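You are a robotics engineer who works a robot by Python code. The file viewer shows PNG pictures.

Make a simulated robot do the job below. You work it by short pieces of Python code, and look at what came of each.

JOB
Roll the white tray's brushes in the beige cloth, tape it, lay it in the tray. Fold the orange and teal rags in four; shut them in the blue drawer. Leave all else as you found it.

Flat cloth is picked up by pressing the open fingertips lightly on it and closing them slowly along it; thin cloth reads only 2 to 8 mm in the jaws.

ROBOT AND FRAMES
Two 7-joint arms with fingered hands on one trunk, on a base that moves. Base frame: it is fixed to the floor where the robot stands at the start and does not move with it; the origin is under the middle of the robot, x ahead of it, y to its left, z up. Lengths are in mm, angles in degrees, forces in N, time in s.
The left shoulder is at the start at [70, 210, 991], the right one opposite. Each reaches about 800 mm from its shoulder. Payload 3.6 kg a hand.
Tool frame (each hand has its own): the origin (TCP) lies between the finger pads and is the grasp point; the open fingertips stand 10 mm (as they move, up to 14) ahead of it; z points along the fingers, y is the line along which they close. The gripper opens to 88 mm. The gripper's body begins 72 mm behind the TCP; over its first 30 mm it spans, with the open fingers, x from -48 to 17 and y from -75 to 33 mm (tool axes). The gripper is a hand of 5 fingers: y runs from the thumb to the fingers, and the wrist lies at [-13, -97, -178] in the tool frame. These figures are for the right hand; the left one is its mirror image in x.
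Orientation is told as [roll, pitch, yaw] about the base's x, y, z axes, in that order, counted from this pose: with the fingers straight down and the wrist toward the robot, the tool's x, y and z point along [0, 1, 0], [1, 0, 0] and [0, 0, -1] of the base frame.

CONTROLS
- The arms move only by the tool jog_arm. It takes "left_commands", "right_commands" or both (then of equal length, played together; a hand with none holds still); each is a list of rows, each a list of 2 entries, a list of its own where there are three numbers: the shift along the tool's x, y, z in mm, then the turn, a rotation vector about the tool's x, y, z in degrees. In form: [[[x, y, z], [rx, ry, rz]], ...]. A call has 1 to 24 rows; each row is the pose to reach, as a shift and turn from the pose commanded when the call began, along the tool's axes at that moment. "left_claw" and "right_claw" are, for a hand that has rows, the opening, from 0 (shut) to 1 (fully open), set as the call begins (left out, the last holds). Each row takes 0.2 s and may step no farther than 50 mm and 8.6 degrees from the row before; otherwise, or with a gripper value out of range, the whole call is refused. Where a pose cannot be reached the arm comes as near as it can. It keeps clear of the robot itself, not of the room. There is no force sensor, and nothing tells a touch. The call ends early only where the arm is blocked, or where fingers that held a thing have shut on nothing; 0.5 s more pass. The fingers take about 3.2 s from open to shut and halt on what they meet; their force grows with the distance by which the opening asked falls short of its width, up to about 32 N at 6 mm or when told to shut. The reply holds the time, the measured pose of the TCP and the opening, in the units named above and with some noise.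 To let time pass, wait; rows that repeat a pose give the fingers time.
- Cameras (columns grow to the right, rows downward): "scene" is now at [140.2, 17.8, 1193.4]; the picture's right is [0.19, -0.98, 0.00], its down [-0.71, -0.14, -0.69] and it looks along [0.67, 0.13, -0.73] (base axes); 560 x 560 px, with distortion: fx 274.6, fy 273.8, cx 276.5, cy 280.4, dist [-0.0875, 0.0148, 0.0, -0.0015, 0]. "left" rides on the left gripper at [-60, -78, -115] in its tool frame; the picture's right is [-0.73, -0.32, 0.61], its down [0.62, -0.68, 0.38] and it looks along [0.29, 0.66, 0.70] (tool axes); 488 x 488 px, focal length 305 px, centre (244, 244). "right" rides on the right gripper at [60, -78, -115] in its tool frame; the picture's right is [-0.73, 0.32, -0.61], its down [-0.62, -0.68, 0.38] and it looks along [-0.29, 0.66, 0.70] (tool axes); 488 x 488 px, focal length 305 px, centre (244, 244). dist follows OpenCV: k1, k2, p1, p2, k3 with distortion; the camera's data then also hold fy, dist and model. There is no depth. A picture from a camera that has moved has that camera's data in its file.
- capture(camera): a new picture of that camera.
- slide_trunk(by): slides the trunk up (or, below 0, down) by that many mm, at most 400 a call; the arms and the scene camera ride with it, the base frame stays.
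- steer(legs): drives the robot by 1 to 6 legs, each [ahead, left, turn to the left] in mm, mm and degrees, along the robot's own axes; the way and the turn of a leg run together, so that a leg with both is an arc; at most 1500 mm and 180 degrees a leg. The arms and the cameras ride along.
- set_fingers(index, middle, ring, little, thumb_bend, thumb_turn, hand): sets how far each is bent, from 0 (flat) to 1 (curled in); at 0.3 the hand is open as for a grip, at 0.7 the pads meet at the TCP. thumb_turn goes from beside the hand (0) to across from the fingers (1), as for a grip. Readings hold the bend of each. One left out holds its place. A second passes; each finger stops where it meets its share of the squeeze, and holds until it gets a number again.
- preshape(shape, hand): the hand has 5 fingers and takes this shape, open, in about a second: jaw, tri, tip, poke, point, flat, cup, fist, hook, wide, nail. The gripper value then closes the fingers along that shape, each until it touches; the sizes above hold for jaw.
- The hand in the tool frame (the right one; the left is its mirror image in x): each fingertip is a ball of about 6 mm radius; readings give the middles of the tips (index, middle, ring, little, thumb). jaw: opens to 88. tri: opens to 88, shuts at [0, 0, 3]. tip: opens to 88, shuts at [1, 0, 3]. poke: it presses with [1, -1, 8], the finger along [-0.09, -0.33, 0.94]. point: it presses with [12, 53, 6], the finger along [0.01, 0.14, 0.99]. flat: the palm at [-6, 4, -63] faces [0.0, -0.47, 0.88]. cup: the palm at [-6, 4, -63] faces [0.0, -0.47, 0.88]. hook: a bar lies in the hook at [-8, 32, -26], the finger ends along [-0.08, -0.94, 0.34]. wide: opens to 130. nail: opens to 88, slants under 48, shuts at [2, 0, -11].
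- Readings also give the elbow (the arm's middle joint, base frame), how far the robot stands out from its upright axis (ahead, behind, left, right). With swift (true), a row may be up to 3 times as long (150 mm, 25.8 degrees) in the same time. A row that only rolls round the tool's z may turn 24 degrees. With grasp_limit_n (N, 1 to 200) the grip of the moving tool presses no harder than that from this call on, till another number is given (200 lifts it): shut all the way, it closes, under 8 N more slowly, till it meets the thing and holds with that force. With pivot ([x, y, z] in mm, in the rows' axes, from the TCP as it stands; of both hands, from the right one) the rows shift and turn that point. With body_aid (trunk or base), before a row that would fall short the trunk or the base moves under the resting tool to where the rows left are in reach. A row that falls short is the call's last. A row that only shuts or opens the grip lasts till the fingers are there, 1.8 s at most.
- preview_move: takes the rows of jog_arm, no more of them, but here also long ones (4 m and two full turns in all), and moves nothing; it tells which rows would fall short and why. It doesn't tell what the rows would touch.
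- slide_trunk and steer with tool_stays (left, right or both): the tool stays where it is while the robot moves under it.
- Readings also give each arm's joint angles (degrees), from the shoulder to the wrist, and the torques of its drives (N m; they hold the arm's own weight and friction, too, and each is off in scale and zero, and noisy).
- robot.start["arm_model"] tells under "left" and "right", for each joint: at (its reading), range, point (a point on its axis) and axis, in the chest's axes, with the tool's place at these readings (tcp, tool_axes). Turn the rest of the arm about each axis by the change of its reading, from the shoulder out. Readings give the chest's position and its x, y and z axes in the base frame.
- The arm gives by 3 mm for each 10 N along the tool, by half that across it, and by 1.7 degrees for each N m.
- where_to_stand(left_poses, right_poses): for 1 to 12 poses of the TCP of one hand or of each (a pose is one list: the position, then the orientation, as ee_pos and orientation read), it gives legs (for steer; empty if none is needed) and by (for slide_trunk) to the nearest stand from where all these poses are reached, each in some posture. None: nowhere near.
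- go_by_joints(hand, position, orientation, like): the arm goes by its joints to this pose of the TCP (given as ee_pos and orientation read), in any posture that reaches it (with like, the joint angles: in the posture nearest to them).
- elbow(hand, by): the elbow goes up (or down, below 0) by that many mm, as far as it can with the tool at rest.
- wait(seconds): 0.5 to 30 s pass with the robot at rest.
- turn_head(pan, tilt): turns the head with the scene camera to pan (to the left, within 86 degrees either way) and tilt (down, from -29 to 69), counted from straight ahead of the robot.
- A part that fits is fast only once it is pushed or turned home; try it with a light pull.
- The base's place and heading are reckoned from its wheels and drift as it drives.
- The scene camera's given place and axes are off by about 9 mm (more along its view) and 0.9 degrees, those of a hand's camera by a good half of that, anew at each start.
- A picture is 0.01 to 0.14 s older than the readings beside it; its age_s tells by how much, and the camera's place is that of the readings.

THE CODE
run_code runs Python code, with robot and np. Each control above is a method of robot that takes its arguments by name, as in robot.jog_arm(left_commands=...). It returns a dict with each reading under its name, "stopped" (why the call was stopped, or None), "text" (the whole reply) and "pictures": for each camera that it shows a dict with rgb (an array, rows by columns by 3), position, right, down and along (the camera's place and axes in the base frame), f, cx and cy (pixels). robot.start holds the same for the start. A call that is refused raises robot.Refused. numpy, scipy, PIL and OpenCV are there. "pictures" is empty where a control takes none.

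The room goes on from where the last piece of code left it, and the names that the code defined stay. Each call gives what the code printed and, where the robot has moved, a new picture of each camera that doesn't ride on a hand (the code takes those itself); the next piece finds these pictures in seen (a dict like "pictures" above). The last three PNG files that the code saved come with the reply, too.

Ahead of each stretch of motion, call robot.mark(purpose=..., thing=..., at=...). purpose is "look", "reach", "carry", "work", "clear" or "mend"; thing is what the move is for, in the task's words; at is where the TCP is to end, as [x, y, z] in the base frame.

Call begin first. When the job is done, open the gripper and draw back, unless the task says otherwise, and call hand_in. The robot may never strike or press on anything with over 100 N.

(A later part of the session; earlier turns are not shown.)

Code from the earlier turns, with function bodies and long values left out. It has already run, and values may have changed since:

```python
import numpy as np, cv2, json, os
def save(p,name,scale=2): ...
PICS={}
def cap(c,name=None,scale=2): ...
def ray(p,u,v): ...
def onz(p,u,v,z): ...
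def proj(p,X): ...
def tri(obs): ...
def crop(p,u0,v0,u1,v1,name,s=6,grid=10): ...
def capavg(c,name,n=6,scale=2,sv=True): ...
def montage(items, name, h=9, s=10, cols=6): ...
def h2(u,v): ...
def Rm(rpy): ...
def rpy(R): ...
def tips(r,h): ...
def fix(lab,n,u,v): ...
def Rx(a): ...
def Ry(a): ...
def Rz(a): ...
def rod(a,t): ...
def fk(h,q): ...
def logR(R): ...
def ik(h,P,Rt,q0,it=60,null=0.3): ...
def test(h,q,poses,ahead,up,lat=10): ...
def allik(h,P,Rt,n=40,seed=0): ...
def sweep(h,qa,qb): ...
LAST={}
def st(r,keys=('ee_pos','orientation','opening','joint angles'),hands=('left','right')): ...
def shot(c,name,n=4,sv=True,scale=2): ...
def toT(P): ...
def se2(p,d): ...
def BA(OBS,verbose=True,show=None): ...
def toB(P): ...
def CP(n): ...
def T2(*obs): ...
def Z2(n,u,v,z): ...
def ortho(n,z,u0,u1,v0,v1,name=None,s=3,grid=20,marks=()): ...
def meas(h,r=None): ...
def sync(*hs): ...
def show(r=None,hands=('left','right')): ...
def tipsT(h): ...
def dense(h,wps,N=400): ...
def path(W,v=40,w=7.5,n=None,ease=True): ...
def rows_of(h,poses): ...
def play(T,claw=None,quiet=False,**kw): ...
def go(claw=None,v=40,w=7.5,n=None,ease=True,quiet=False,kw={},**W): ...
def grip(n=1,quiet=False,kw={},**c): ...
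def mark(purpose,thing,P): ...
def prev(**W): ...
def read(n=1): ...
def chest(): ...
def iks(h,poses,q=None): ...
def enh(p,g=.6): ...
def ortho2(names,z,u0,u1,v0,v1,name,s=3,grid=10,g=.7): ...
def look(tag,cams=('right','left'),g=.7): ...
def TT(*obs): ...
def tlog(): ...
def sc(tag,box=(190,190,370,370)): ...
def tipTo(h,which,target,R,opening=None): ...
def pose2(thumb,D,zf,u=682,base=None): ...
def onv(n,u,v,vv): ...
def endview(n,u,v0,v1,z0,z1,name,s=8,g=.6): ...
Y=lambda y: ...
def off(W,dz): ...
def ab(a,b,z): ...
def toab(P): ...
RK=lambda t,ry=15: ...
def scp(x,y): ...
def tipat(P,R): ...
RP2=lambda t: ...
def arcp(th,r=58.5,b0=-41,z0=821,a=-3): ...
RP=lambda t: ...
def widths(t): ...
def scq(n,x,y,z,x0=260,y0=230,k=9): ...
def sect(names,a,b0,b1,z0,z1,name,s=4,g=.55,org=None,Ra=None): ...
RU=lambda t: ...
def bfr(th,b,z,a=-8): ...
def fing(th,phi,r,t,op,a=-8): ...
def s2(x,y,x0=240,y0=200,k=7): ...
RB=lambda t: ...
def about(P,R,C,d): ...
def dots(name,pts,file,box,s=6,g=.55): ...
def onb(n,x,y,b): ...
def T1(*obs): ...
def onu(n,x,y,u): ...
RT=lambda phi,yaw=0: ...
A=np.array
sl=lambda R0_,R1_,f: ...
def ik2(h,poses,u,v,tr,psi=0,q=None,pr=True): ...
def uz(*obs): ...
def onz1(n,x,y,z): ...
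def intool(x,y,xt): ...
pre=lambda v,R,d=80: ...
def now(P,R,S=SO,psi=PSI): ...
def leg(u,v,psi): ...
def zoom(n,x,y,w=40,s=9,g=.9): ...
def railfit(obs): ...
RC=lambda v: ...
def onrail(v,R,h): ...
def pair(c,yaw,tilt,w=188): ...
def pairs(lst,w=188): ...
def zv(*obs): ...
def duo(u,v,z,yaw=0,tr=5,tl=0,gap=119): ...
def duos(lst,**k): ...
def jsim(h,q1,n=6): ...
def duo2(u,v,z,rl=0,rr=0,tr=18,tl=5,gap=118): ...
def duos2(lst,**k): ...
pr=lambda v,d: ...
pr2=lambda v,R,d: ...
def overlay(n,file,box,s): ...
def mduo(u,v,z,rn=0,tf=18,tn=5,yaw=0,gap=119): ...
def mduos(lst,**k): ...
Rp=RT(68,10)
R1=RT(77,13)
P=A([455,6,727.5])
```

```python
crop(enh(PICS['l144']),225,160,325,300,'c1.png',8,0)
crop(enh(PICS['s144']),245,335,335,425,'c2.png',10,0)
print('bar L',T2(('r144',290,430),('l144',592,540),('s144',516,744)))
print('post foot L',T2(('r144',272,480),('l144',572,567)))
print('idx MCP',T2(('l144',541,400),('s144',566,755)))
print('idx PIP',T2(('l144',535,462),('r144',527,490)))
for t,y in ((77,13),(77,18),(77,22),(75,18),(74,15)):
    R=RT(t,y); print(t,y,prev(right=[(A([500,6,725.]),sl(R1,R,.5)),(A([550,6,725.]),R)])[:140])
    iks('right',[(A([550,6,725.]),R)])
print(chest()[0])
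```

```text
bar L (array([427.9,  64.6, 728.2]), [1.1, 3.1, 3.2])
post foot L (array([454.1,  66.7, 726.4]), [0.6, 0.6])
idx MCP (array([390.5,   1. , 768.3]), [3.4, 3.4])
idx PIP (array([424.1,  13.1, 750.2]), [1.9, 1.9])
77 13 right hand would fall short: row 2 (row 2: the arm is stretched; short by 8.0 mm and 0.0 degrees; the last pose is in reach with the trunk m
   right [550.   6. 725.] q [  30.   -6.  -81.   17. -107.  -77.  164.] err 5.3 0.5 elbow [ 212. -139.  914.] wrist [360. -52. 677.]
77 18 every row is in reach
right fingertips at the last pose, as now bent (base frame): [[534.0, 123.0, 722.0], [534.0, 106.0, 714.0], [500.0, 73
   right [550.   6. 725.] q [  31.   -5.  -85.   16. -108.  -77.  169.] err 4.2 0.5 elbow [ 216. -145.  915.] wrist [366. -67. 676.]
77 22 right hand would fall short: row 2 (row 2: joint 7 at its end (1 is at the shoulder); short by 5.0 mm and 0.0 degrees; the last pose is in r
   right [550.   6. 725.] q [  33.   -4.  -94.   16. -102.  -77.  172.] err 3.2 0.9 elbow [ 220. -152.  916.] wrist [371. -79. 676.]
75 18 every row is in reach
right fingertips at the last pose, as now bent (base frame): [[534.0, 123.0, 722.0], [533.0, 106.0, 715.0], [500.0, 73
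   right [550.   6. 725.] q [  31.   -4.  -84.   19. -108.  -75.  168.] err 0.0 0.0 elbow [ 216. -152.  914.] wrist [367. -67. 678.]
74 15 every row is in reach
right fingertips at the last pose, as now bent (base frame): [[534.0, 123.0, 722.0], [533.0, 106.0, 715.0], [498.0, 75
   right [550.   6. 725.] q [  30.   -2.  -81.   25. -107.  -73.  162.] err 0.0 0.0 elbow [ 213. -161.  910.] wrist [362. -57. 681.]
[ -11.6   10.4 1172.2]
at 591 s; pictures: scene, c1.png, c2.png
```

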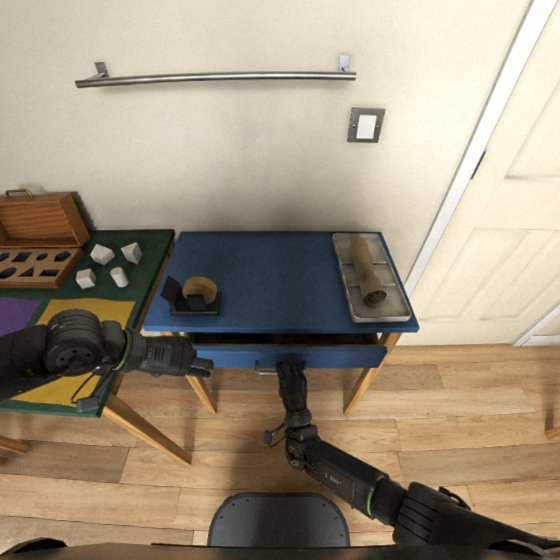

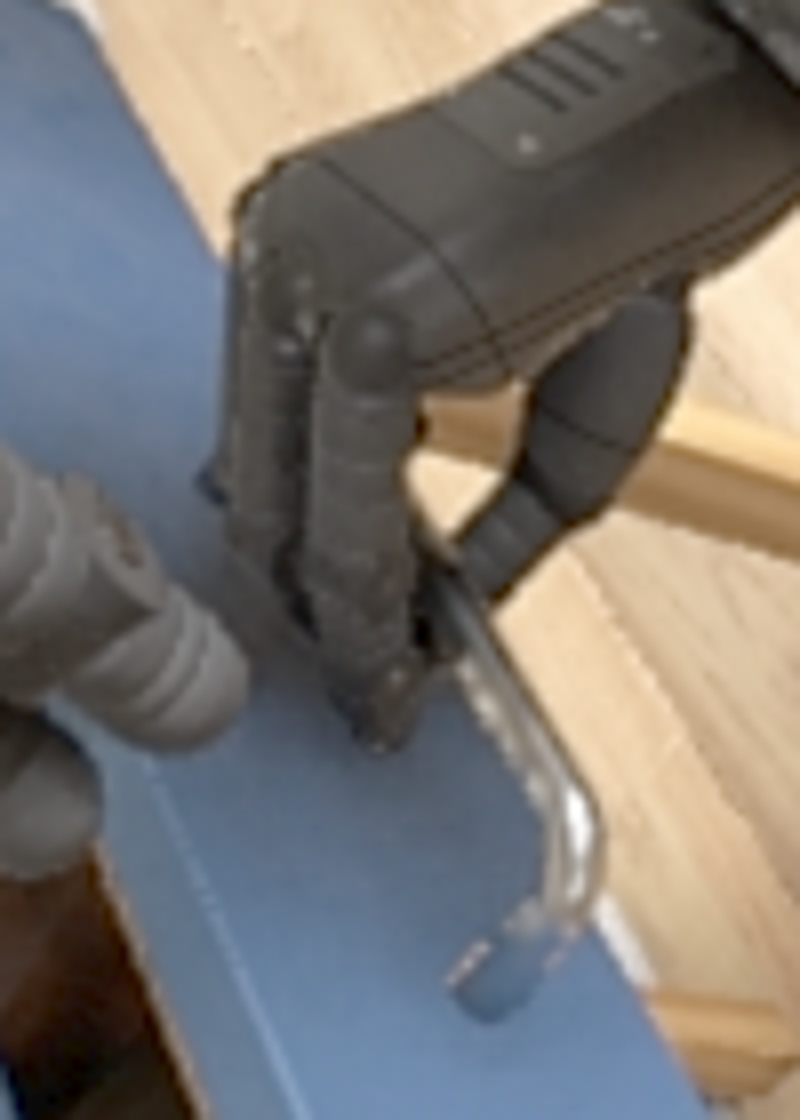

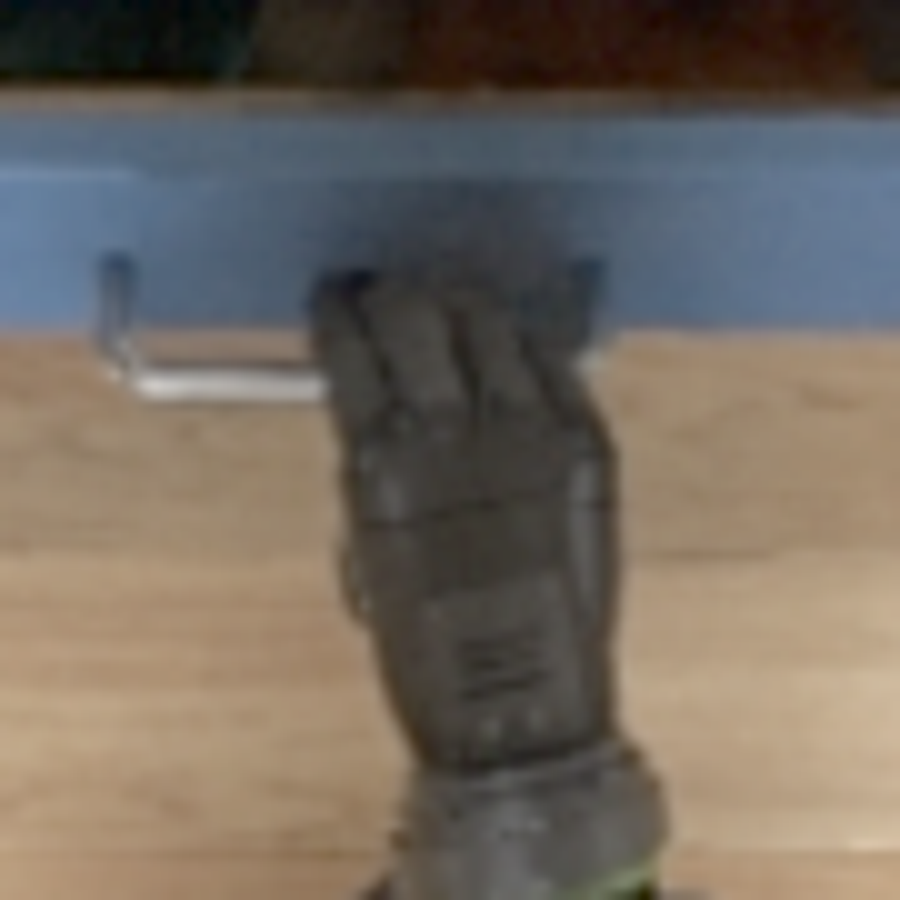

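```python
R2=RT(73,14)
P=A([551,6,726.5])
print(prev(right=[(A([500,6,727.]),sl(R1,R2,.5)),(P+A([6,0,0]),R2)])[:60])
mark('work','blue drawer',P)
go(right=[(P,R2)],n=10)
print(np.round(LAST['right_fingertips'],1), LAST['right_joint torques'], chest()[0])
look(145,['scene','left','right'])
```

```text
every row is in reach
right fingertips at the last pose, as 
t 593.5 stopped None
  right [536.1   6.8 725.4] [ -2.9 -73.2  15.9] open 0.0 err [-14.9   0.8  -1.1] q [  22    0  -60   35 -127  -66  157]
[[  6.   -3.8   1.1]
 [ -9.1 -13.2  -6. ]
 [-20.3  -3.2 -56.1]
 [-30.6  -4.8 -58.6]
 [  0.4  -1.9  -1.1]] [25.24, -0.76, 8.04, 4.83, 1.43, -0.56, 0.39] [ -15.2   10.6 1172.1]
at 594 s; pictures: scene, s145.png, l145.png, r145.png
```

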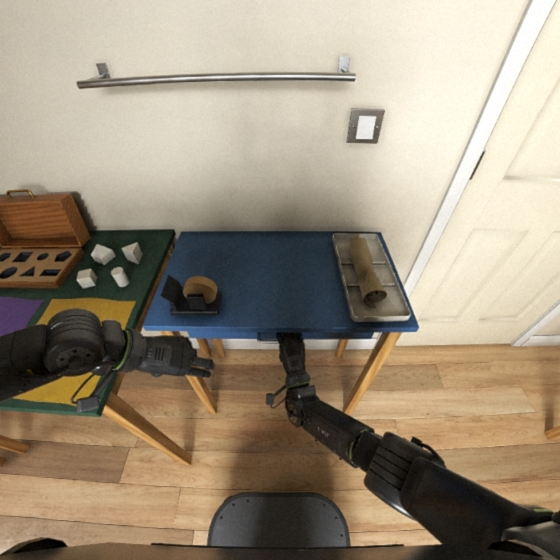

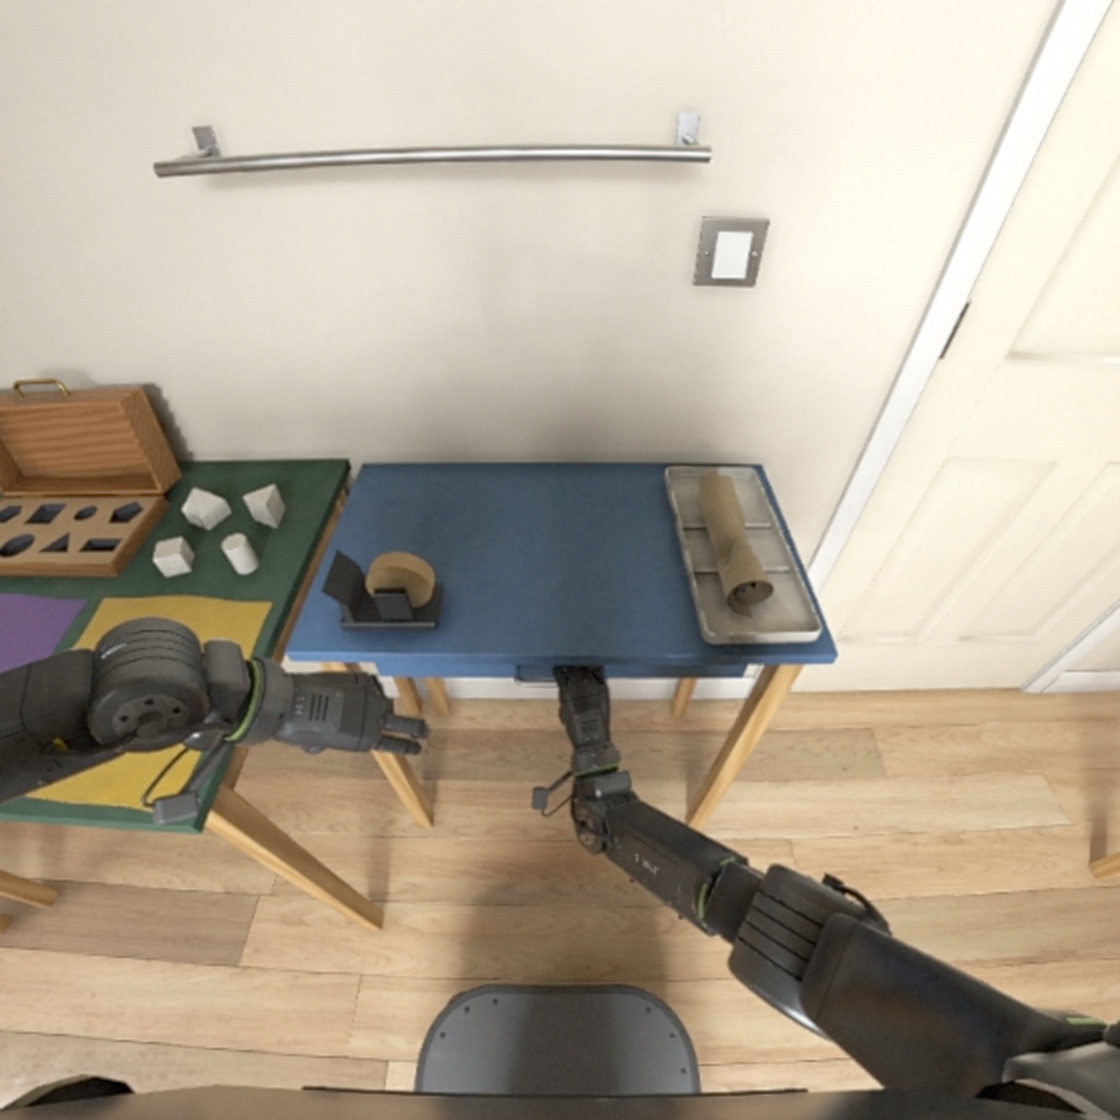

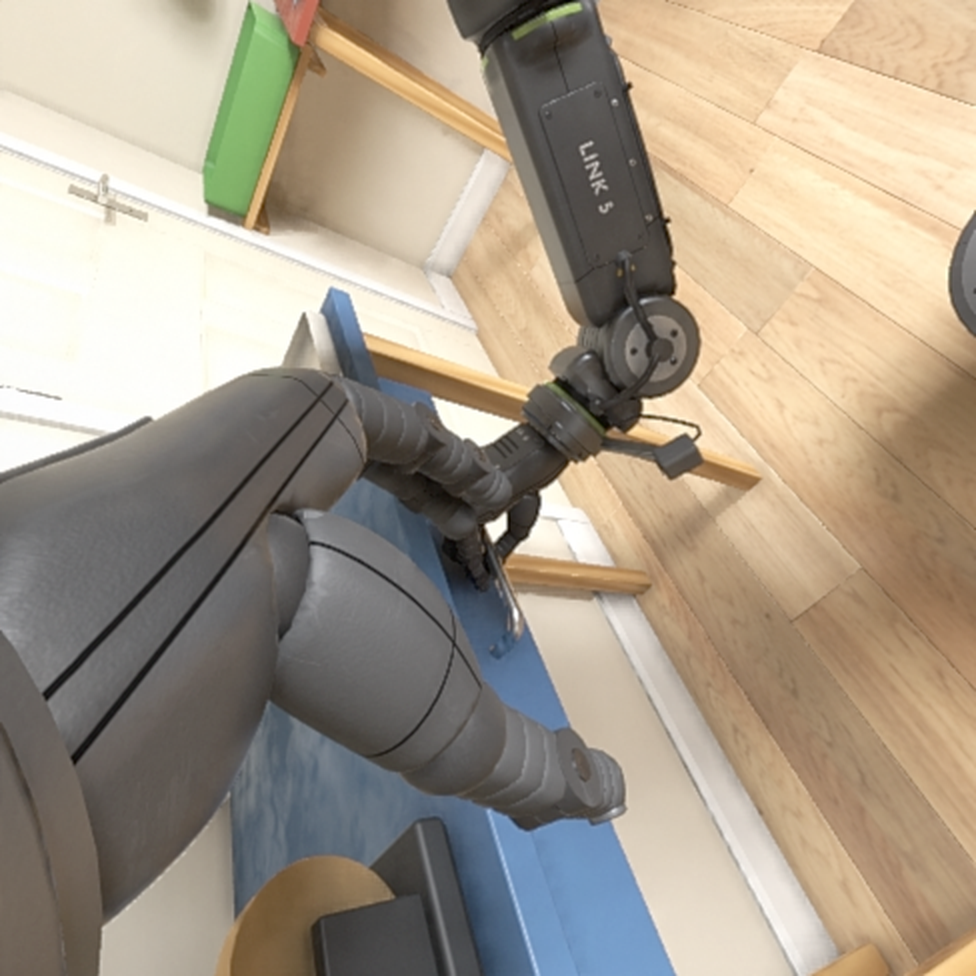

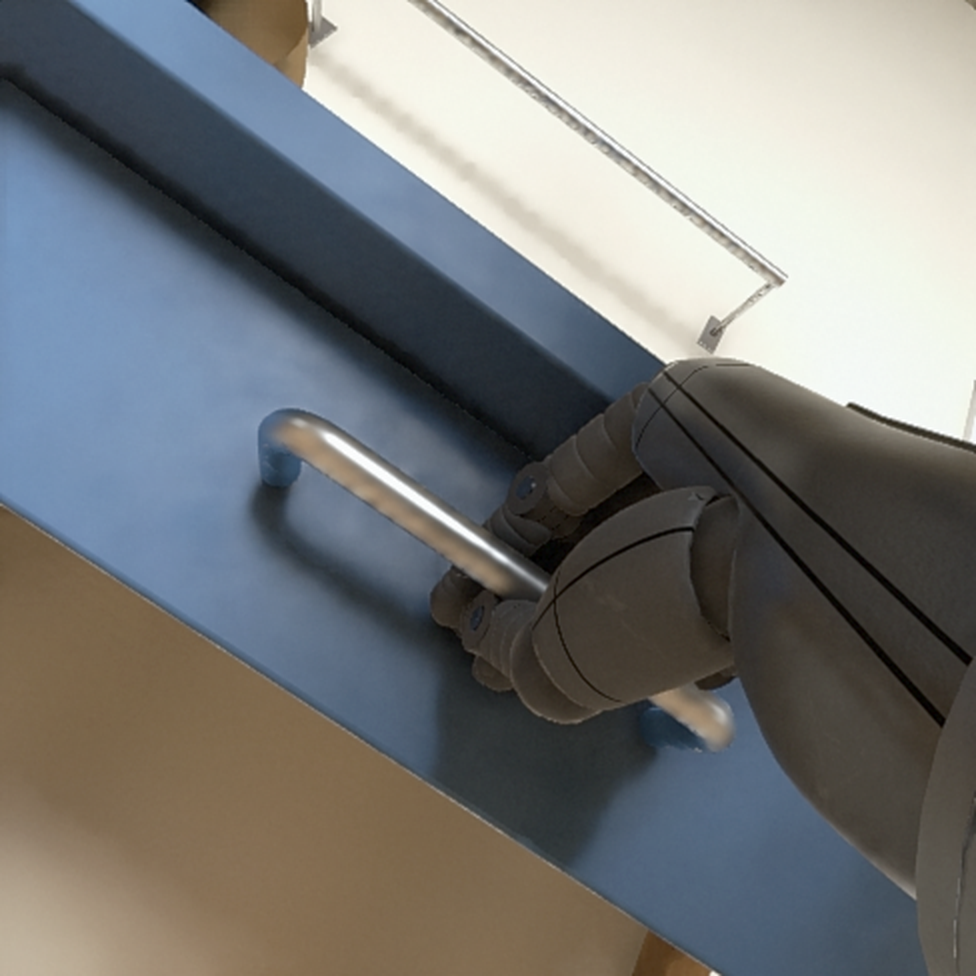

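```python
print('bar L',T2(('r145',292,427),('l145',518,632),('s145',519,682)))
print('post foot L',T2(('r145',280,474),('l145',498,651)))
def onzT(n,x,y,z):
    o,d=ray(CP(n),*h2(x,y)); return (o+d*(z-o[2])/d[2]).round(1)
# bar centre line in r145 on plane z=728, table lower edge on z=774
for px in ((340,458),(420,515),(500,572)): print('bar',onzT('r145',*px,728))
for px in ((200,8),(400,196),(600,392)): print('edge',onzT('r145',*px,774))
for px in ((10,82),(300,290),(520,447)): print('panel top',onzT('r145',*px,774))
print([ (n) for n in PICS if n[0]=='s'])
print([ (n,CP(n)['position'].round(0).tolist()) for n in PICS if n[0]=='r' and CP(n)['position'][2]<760])
```

```text
bar L (array([514.6,  65.7, 727.1]), [2.0, 3.9, 3.0])
post foot L (array([542. ,  66.3, 726.2]), [0.6, 0.6])
bar [510.9  52.2 728. ]
bar [511.4  31.6 728. ]
bar [512.   10.3 728. ]
edge [480.2 120.1 774. ]
edge [488.3  72.9 774. ]
edge [500.4  14.  774. ]
panel top [543.8 188.8 774. ]
panel top [543.   95.1 774. ]
panel top [542.1  18.4 774. ]
['scene0', 's1', 's2', 's3', 's4', 's5', 's6', 's7', 's8', 's9', 's10', 's11', 's12', 's13', 's17', 's18', 's19', 's20', 's22', 's23', 's25', 's26', 's27', 's28', 's30', 's31', 's34', 's35', 's36', 's38', 's40', 's41', 's42', 's45', 's46', 's47', 's48', 's50', 's51', 's52', 's54', 's55', 's56', 's59', 's60', 's61', 's62', 's66', 's67', 's69', 's70', 's74', 's75', 's76', 's78', 's79', 's80', 's81', 's82', 's83', 's84', 's85', 's87', 's88', 's92', 's93', 's94', 's96', 's100', 's101', 's105', 's106', 's107', 's108', 's112', 's113', 's114', 's115', 's116', 's117', 's118', 's120', 's121', 's122', 's123', 's124', 's125', 's127', 's129', 's130', 's131', 's132', 's133', 's135', 's136', 's137', 's138', 's139', 's140', 's141', 's142', 's142b', 's144', 's145']
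[('r102', [323.0, 0.0, 676.0]), ('r103', [375.0, 23.0, 666.0]), ('r104', [379.0, 23.0, 664.0]), ('r105', [233.0, 23.0, 665.0]), ('r142', [78.0, 42.0, 703.0]), ('r143', [118.0, 42.0, 698.0]), ('r144', [304.0, 37.0, 676.0]), ('r145', [388.0, 34.0, 684.0])]
at 594 s; pictures: none, as the robot has not moved
```

```python
save(enh(PICS['r103'],.7),'c1.png')
ortho2(['r103'],774,490,570,-10,190,'c2.png',s=5)
ortho2(['r145'],774,490,570,-10,190,'c3.png',s=5)
```

```text
at 594 s; pictures: c1.png, c2.png, c3.png
```

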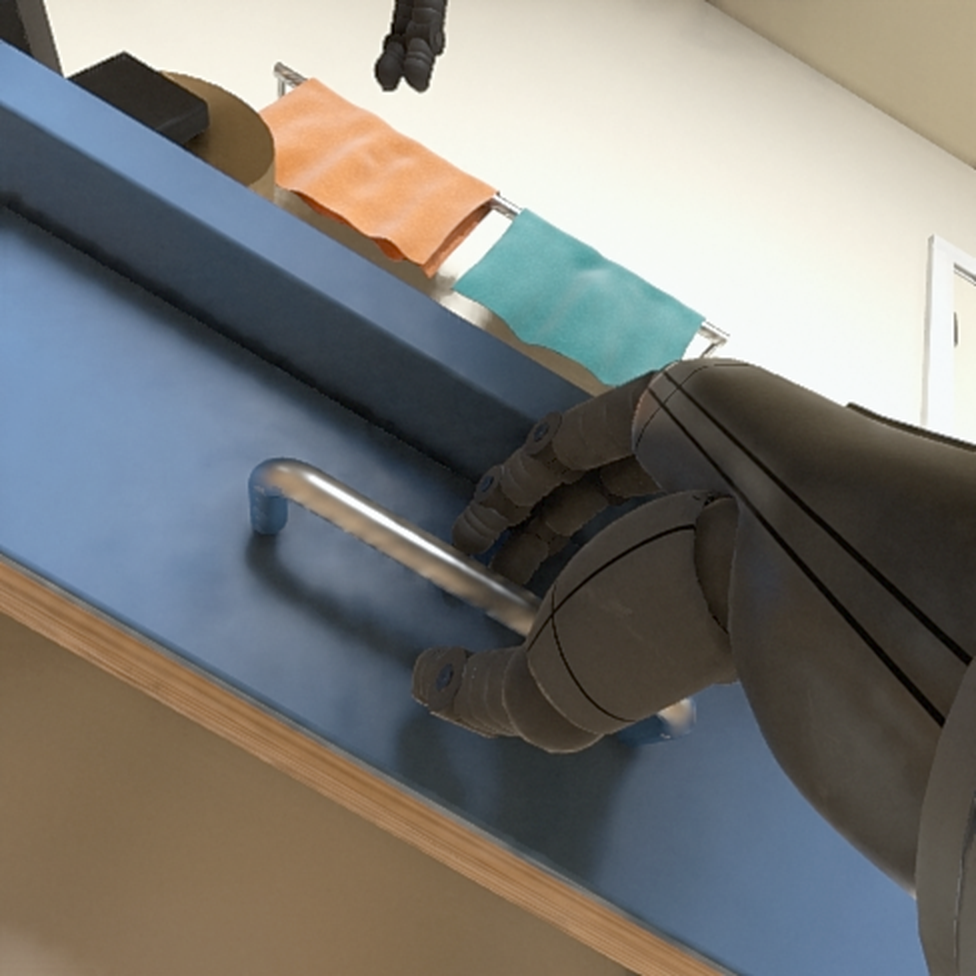

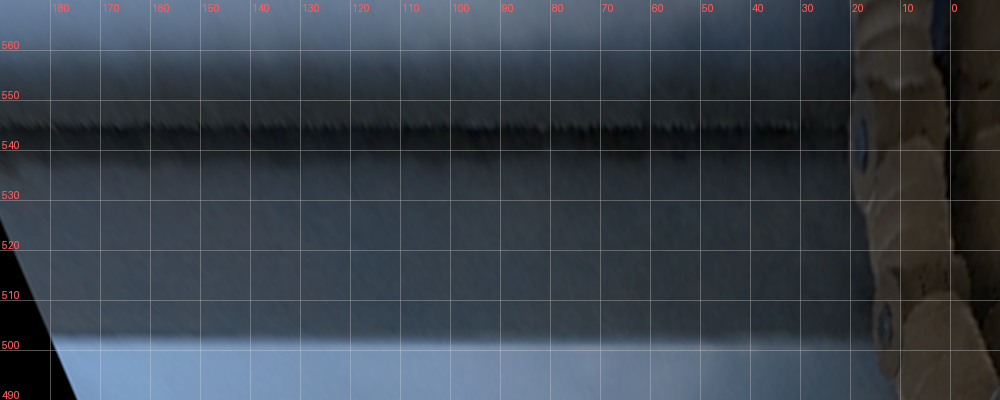

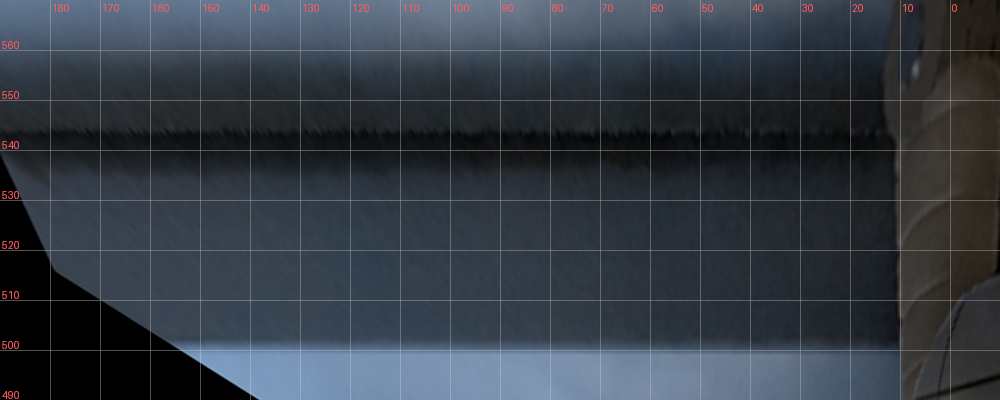

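```python
Pend=A([385,-25,750.])
mark('clear','blue drawer handle',Pend)
go(right=[(A([529,6,725.]),R2)],n=7,claw={'right':36})
print(np.round(LAST['right_fingertips'],1), LAST['right_joint torques'])
ft=A(LAST['right_fingertips']); gap=min(ft[0,1],ft[1,1])-ft[4,1]-12
print('gap',gap)
if gap>22:
    go(right=[(A([480,4,726.]),R2),(Pend,RT(62,16))],n=8,claw={'right':88})
look(146,['scene','left','right'])
```

```text
t 595.6 stopped None
  right [523.3   5.7 720.9] [ -0.4 -72.8  14.1] open 40.3 err [-5.7 -0.3 -4.1] q [  19    3  -60   41 -126  -65  155]
[[  7.7  32.5   3.6]
 [ -8.1  23.3   3.7]
 [-21.2  -6.2 -44.2]
 [-30.9  -7.  -51.8]
 [ -0.4 -25.4   3.3]] [20.03, -5.36, 4.75, 8.51, -1.08, -2.92, 0.23]
gap 36.7
t 597.6 stopped None
  right [384.5 -24.6 750.4] [ -0.4 -61.9  16.5] open 80.8 err [-0.5  0.4  0.4] q [  -9   23  -52   92 -119  -47  130]
at 603 s; pictures: scene, s146.png, l146.png, r146.png
```

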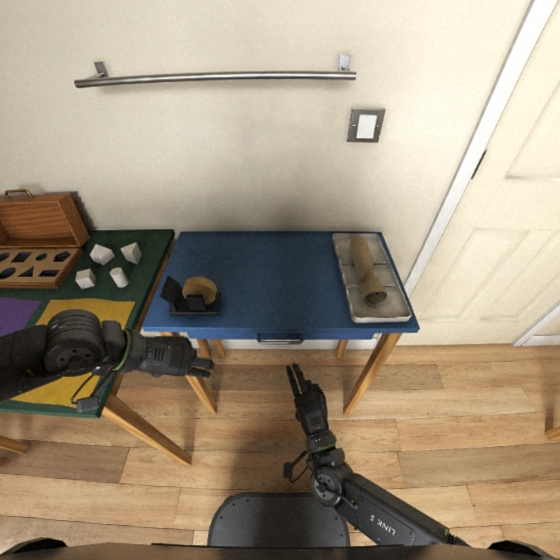

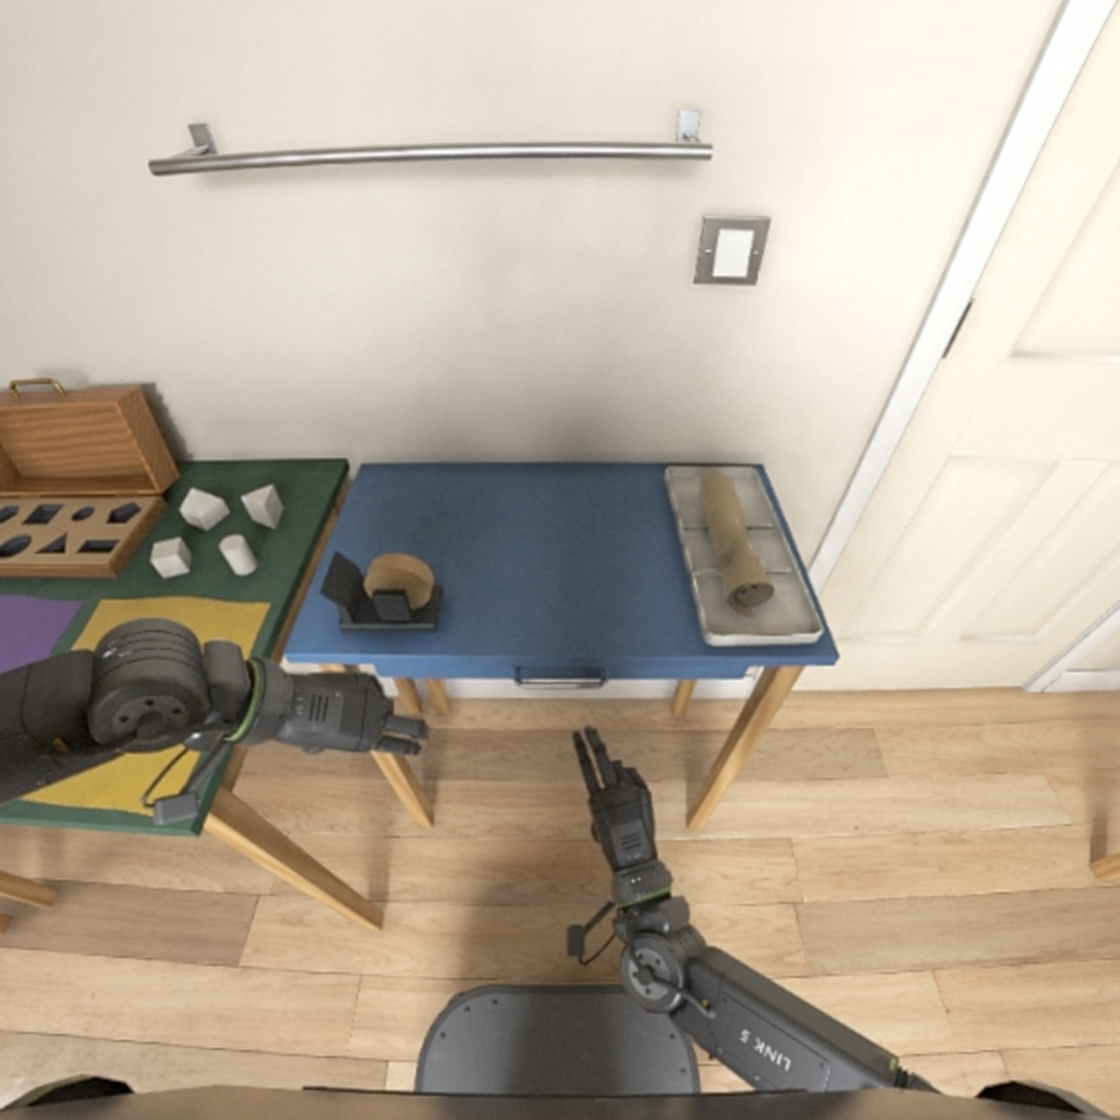

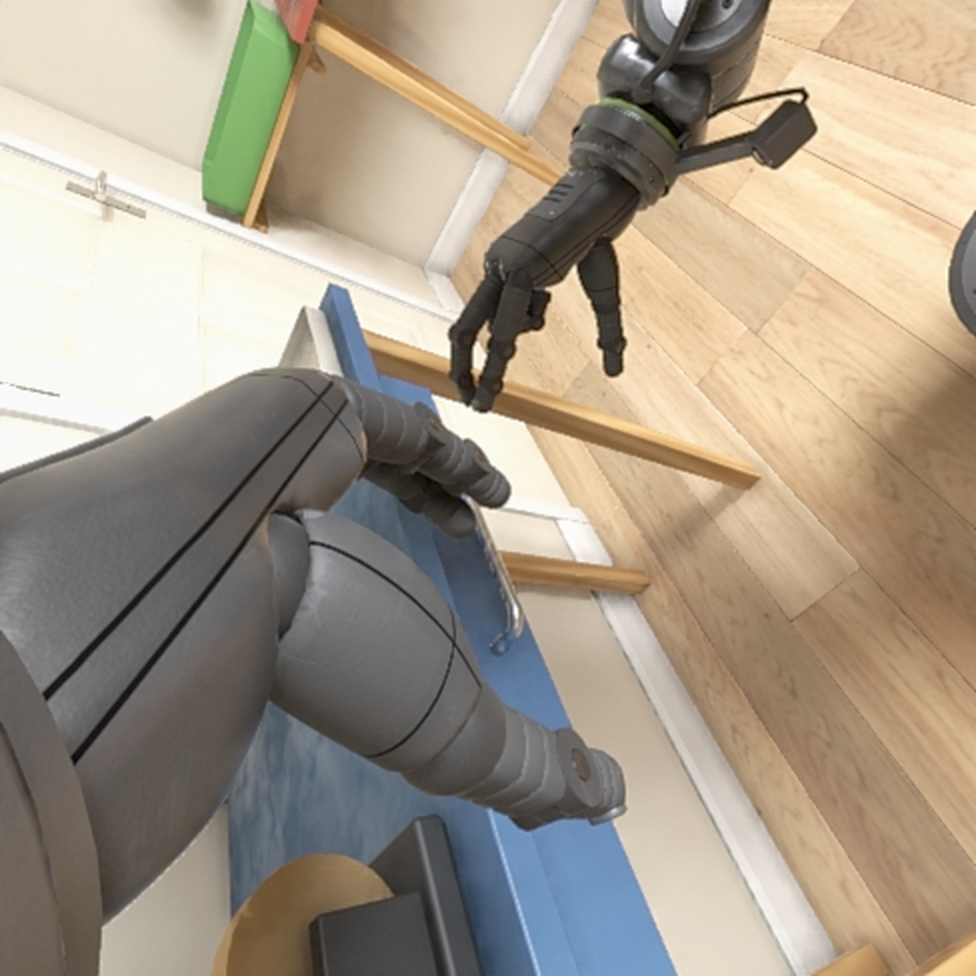

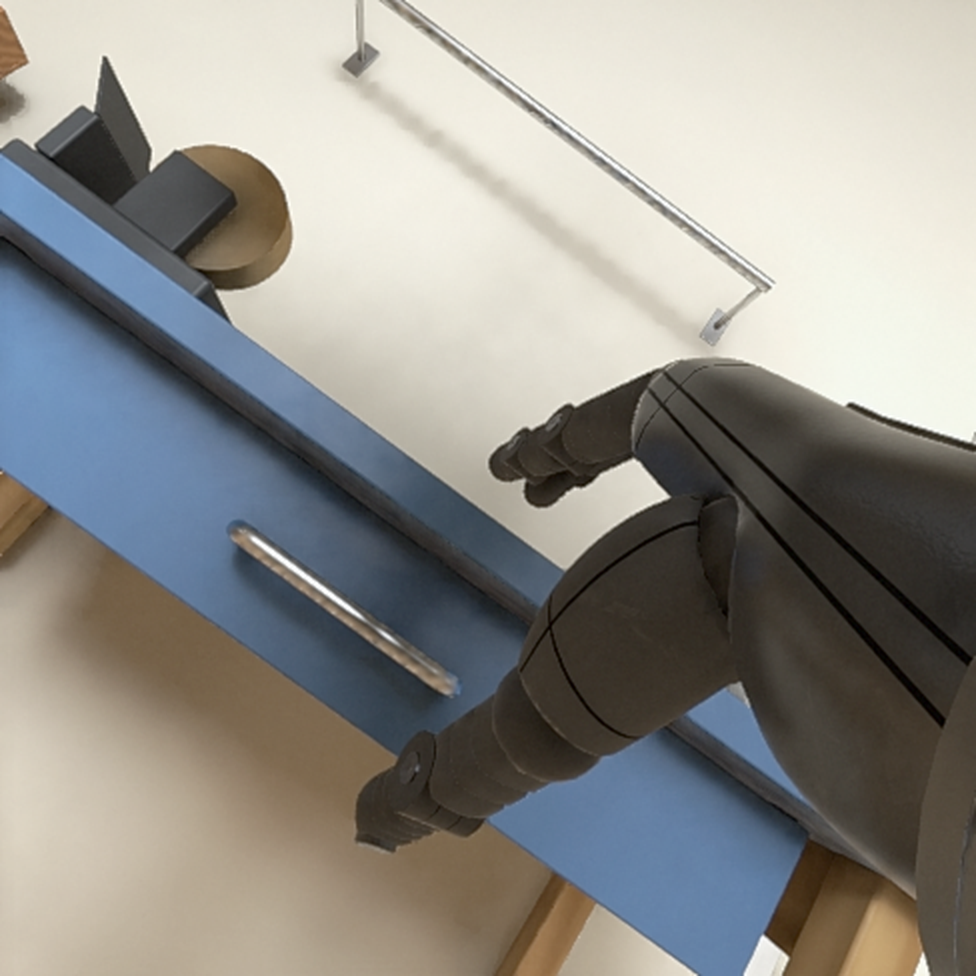

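```python
from PIL import Image
shot('scene','s147',n=10,sv=False); shot('right','r147',n=6,sv=False)
ortho2(['r147'],774,470,570,-10,190,'c2.png',s=5)
print('post foot now',onzT('l146',499,648,726.2),'at stop',onzT('l145',498,651,726.2))
crop(enh(PICS['s147']),320,220,430,335,'c1.png',9,0)
ortho2(['scene0'],805,280,950,-400,900,'a0.png',s=1)
ortho2(['s147'],805,280,950,-400,900,'a1.png',s=1)
a,b=Image.open('a0.png'),Image.open('a1.png'); im=Image.new('RGB',(a.width,a.height*2)); im.paste(a,(0,0)); im.paste(b,(0,a.height)); im.save('c3.png')
import os
for f in('a0.png','a1.png'): os.remove(f)
```

```text
post foot now [540.5  67.7 726.2] at stop [541.7  67.  726.2]
at 611 s; pictures: c2.png, c1.png, c3.png
```

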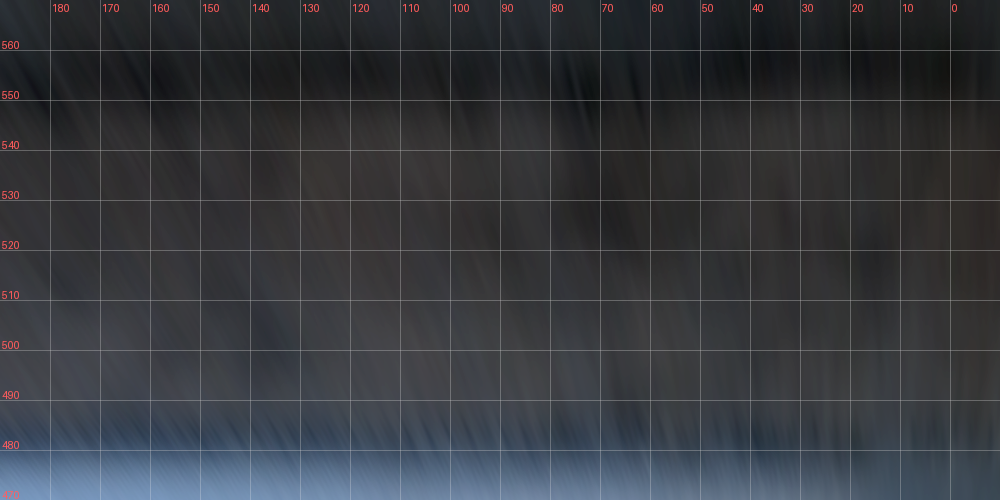

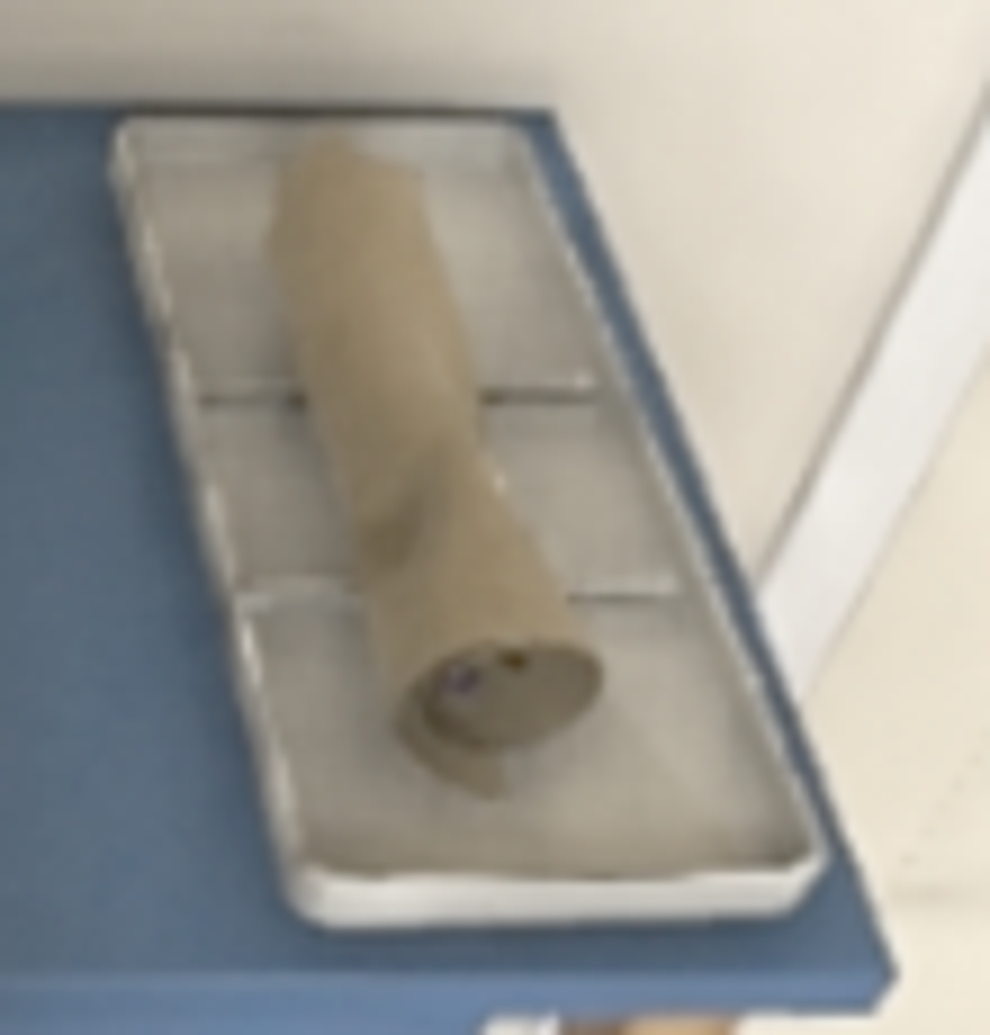

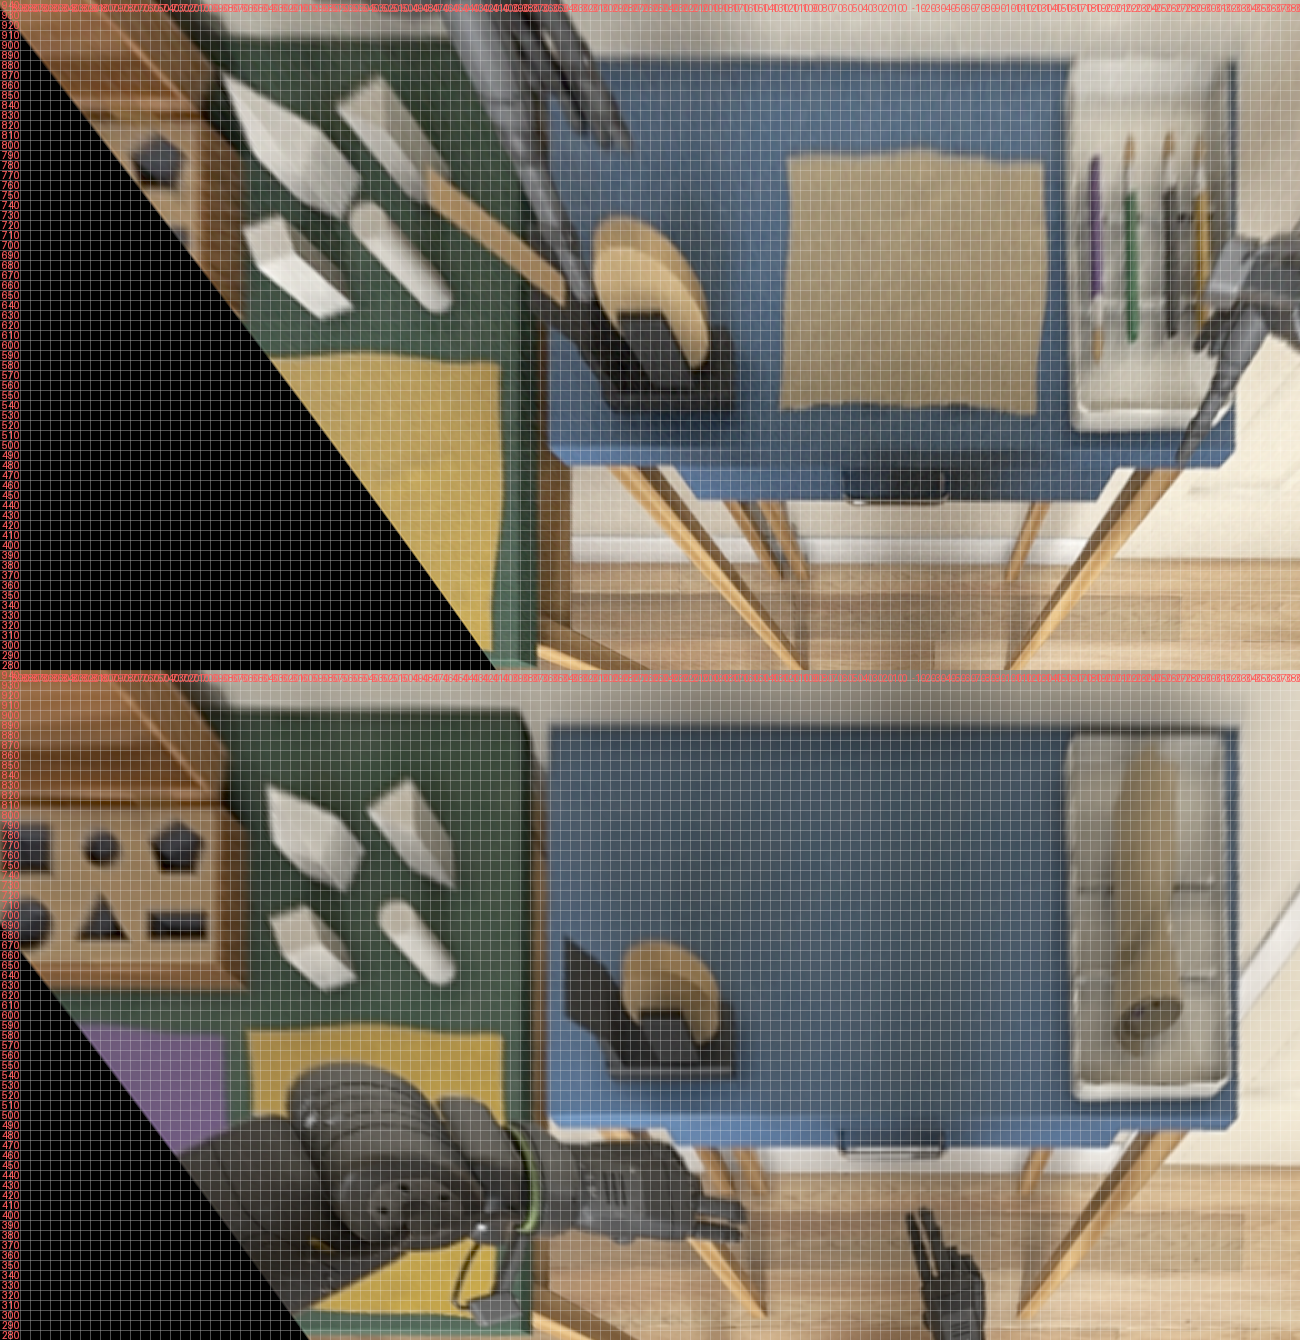

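```python
for n in ('s96','s100','s101','s105','s142b','s147'): print(n,CP(n)['position'].round(0))
def stack(names,z,u0,u1,v0,v1,s,out,horiz=False):
    ims=[]
    for n in names:
        ortho2([n],z,u0,u1,v0,v1,'tmp.png',s=s); ims.append(Image.open('tmp.png').copy())
    os.remove('tmp.png'); w,h=ims[0].size
    im=Image.new('RGB',(w*len(ims),h) if horiz else (w,h*len(ims)))
    for i,x in enumerate(ims): im.paste(x,(i*w,0) if horiz else (0,i*h))
    im.save(out)
stack(['s100','s101','s147'],728,490,570,-90,100,4,'c2.png')
stack(['s101','s105','s147'],835,540,860,-320,-160,3,'c3.png',True)
```

```text
s96 [ 356.    7. 1421.]
s100 [ 355.    7. 1420.]
s101 [ 128.    5. 1295.]
s105 [ 130.    7. 1295.]
s142b [ 134.    9. 1369.]
s147 [ 135.    8. 1369.]
at 611 s; pictures: c2.png, c3.png
```

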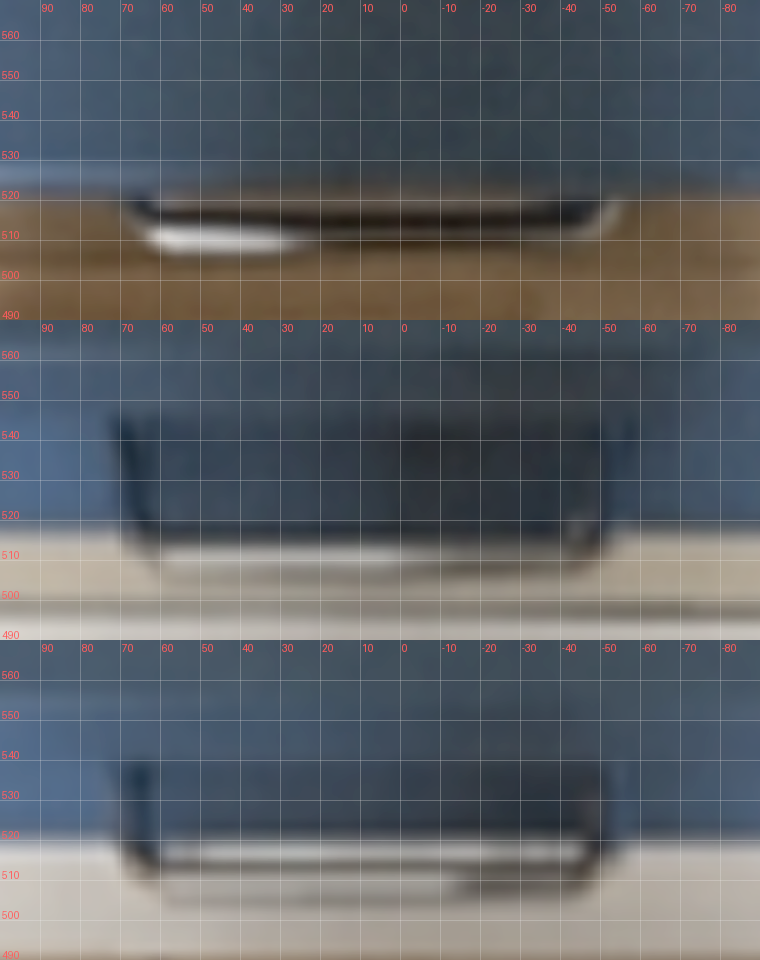

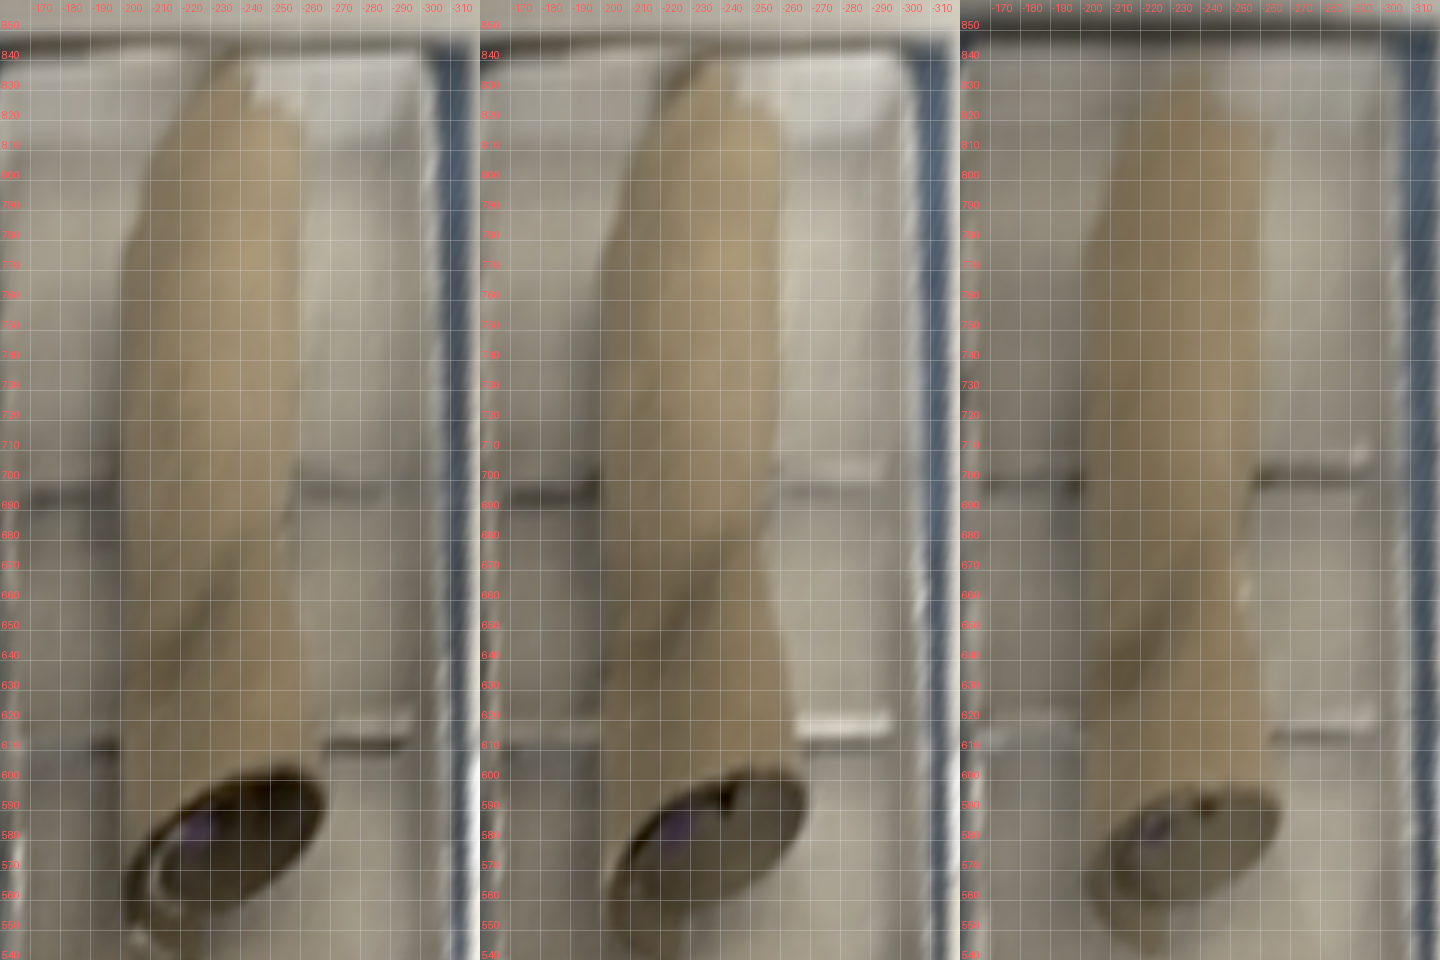

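Request:
hand_in()

```text
Handed in.
```

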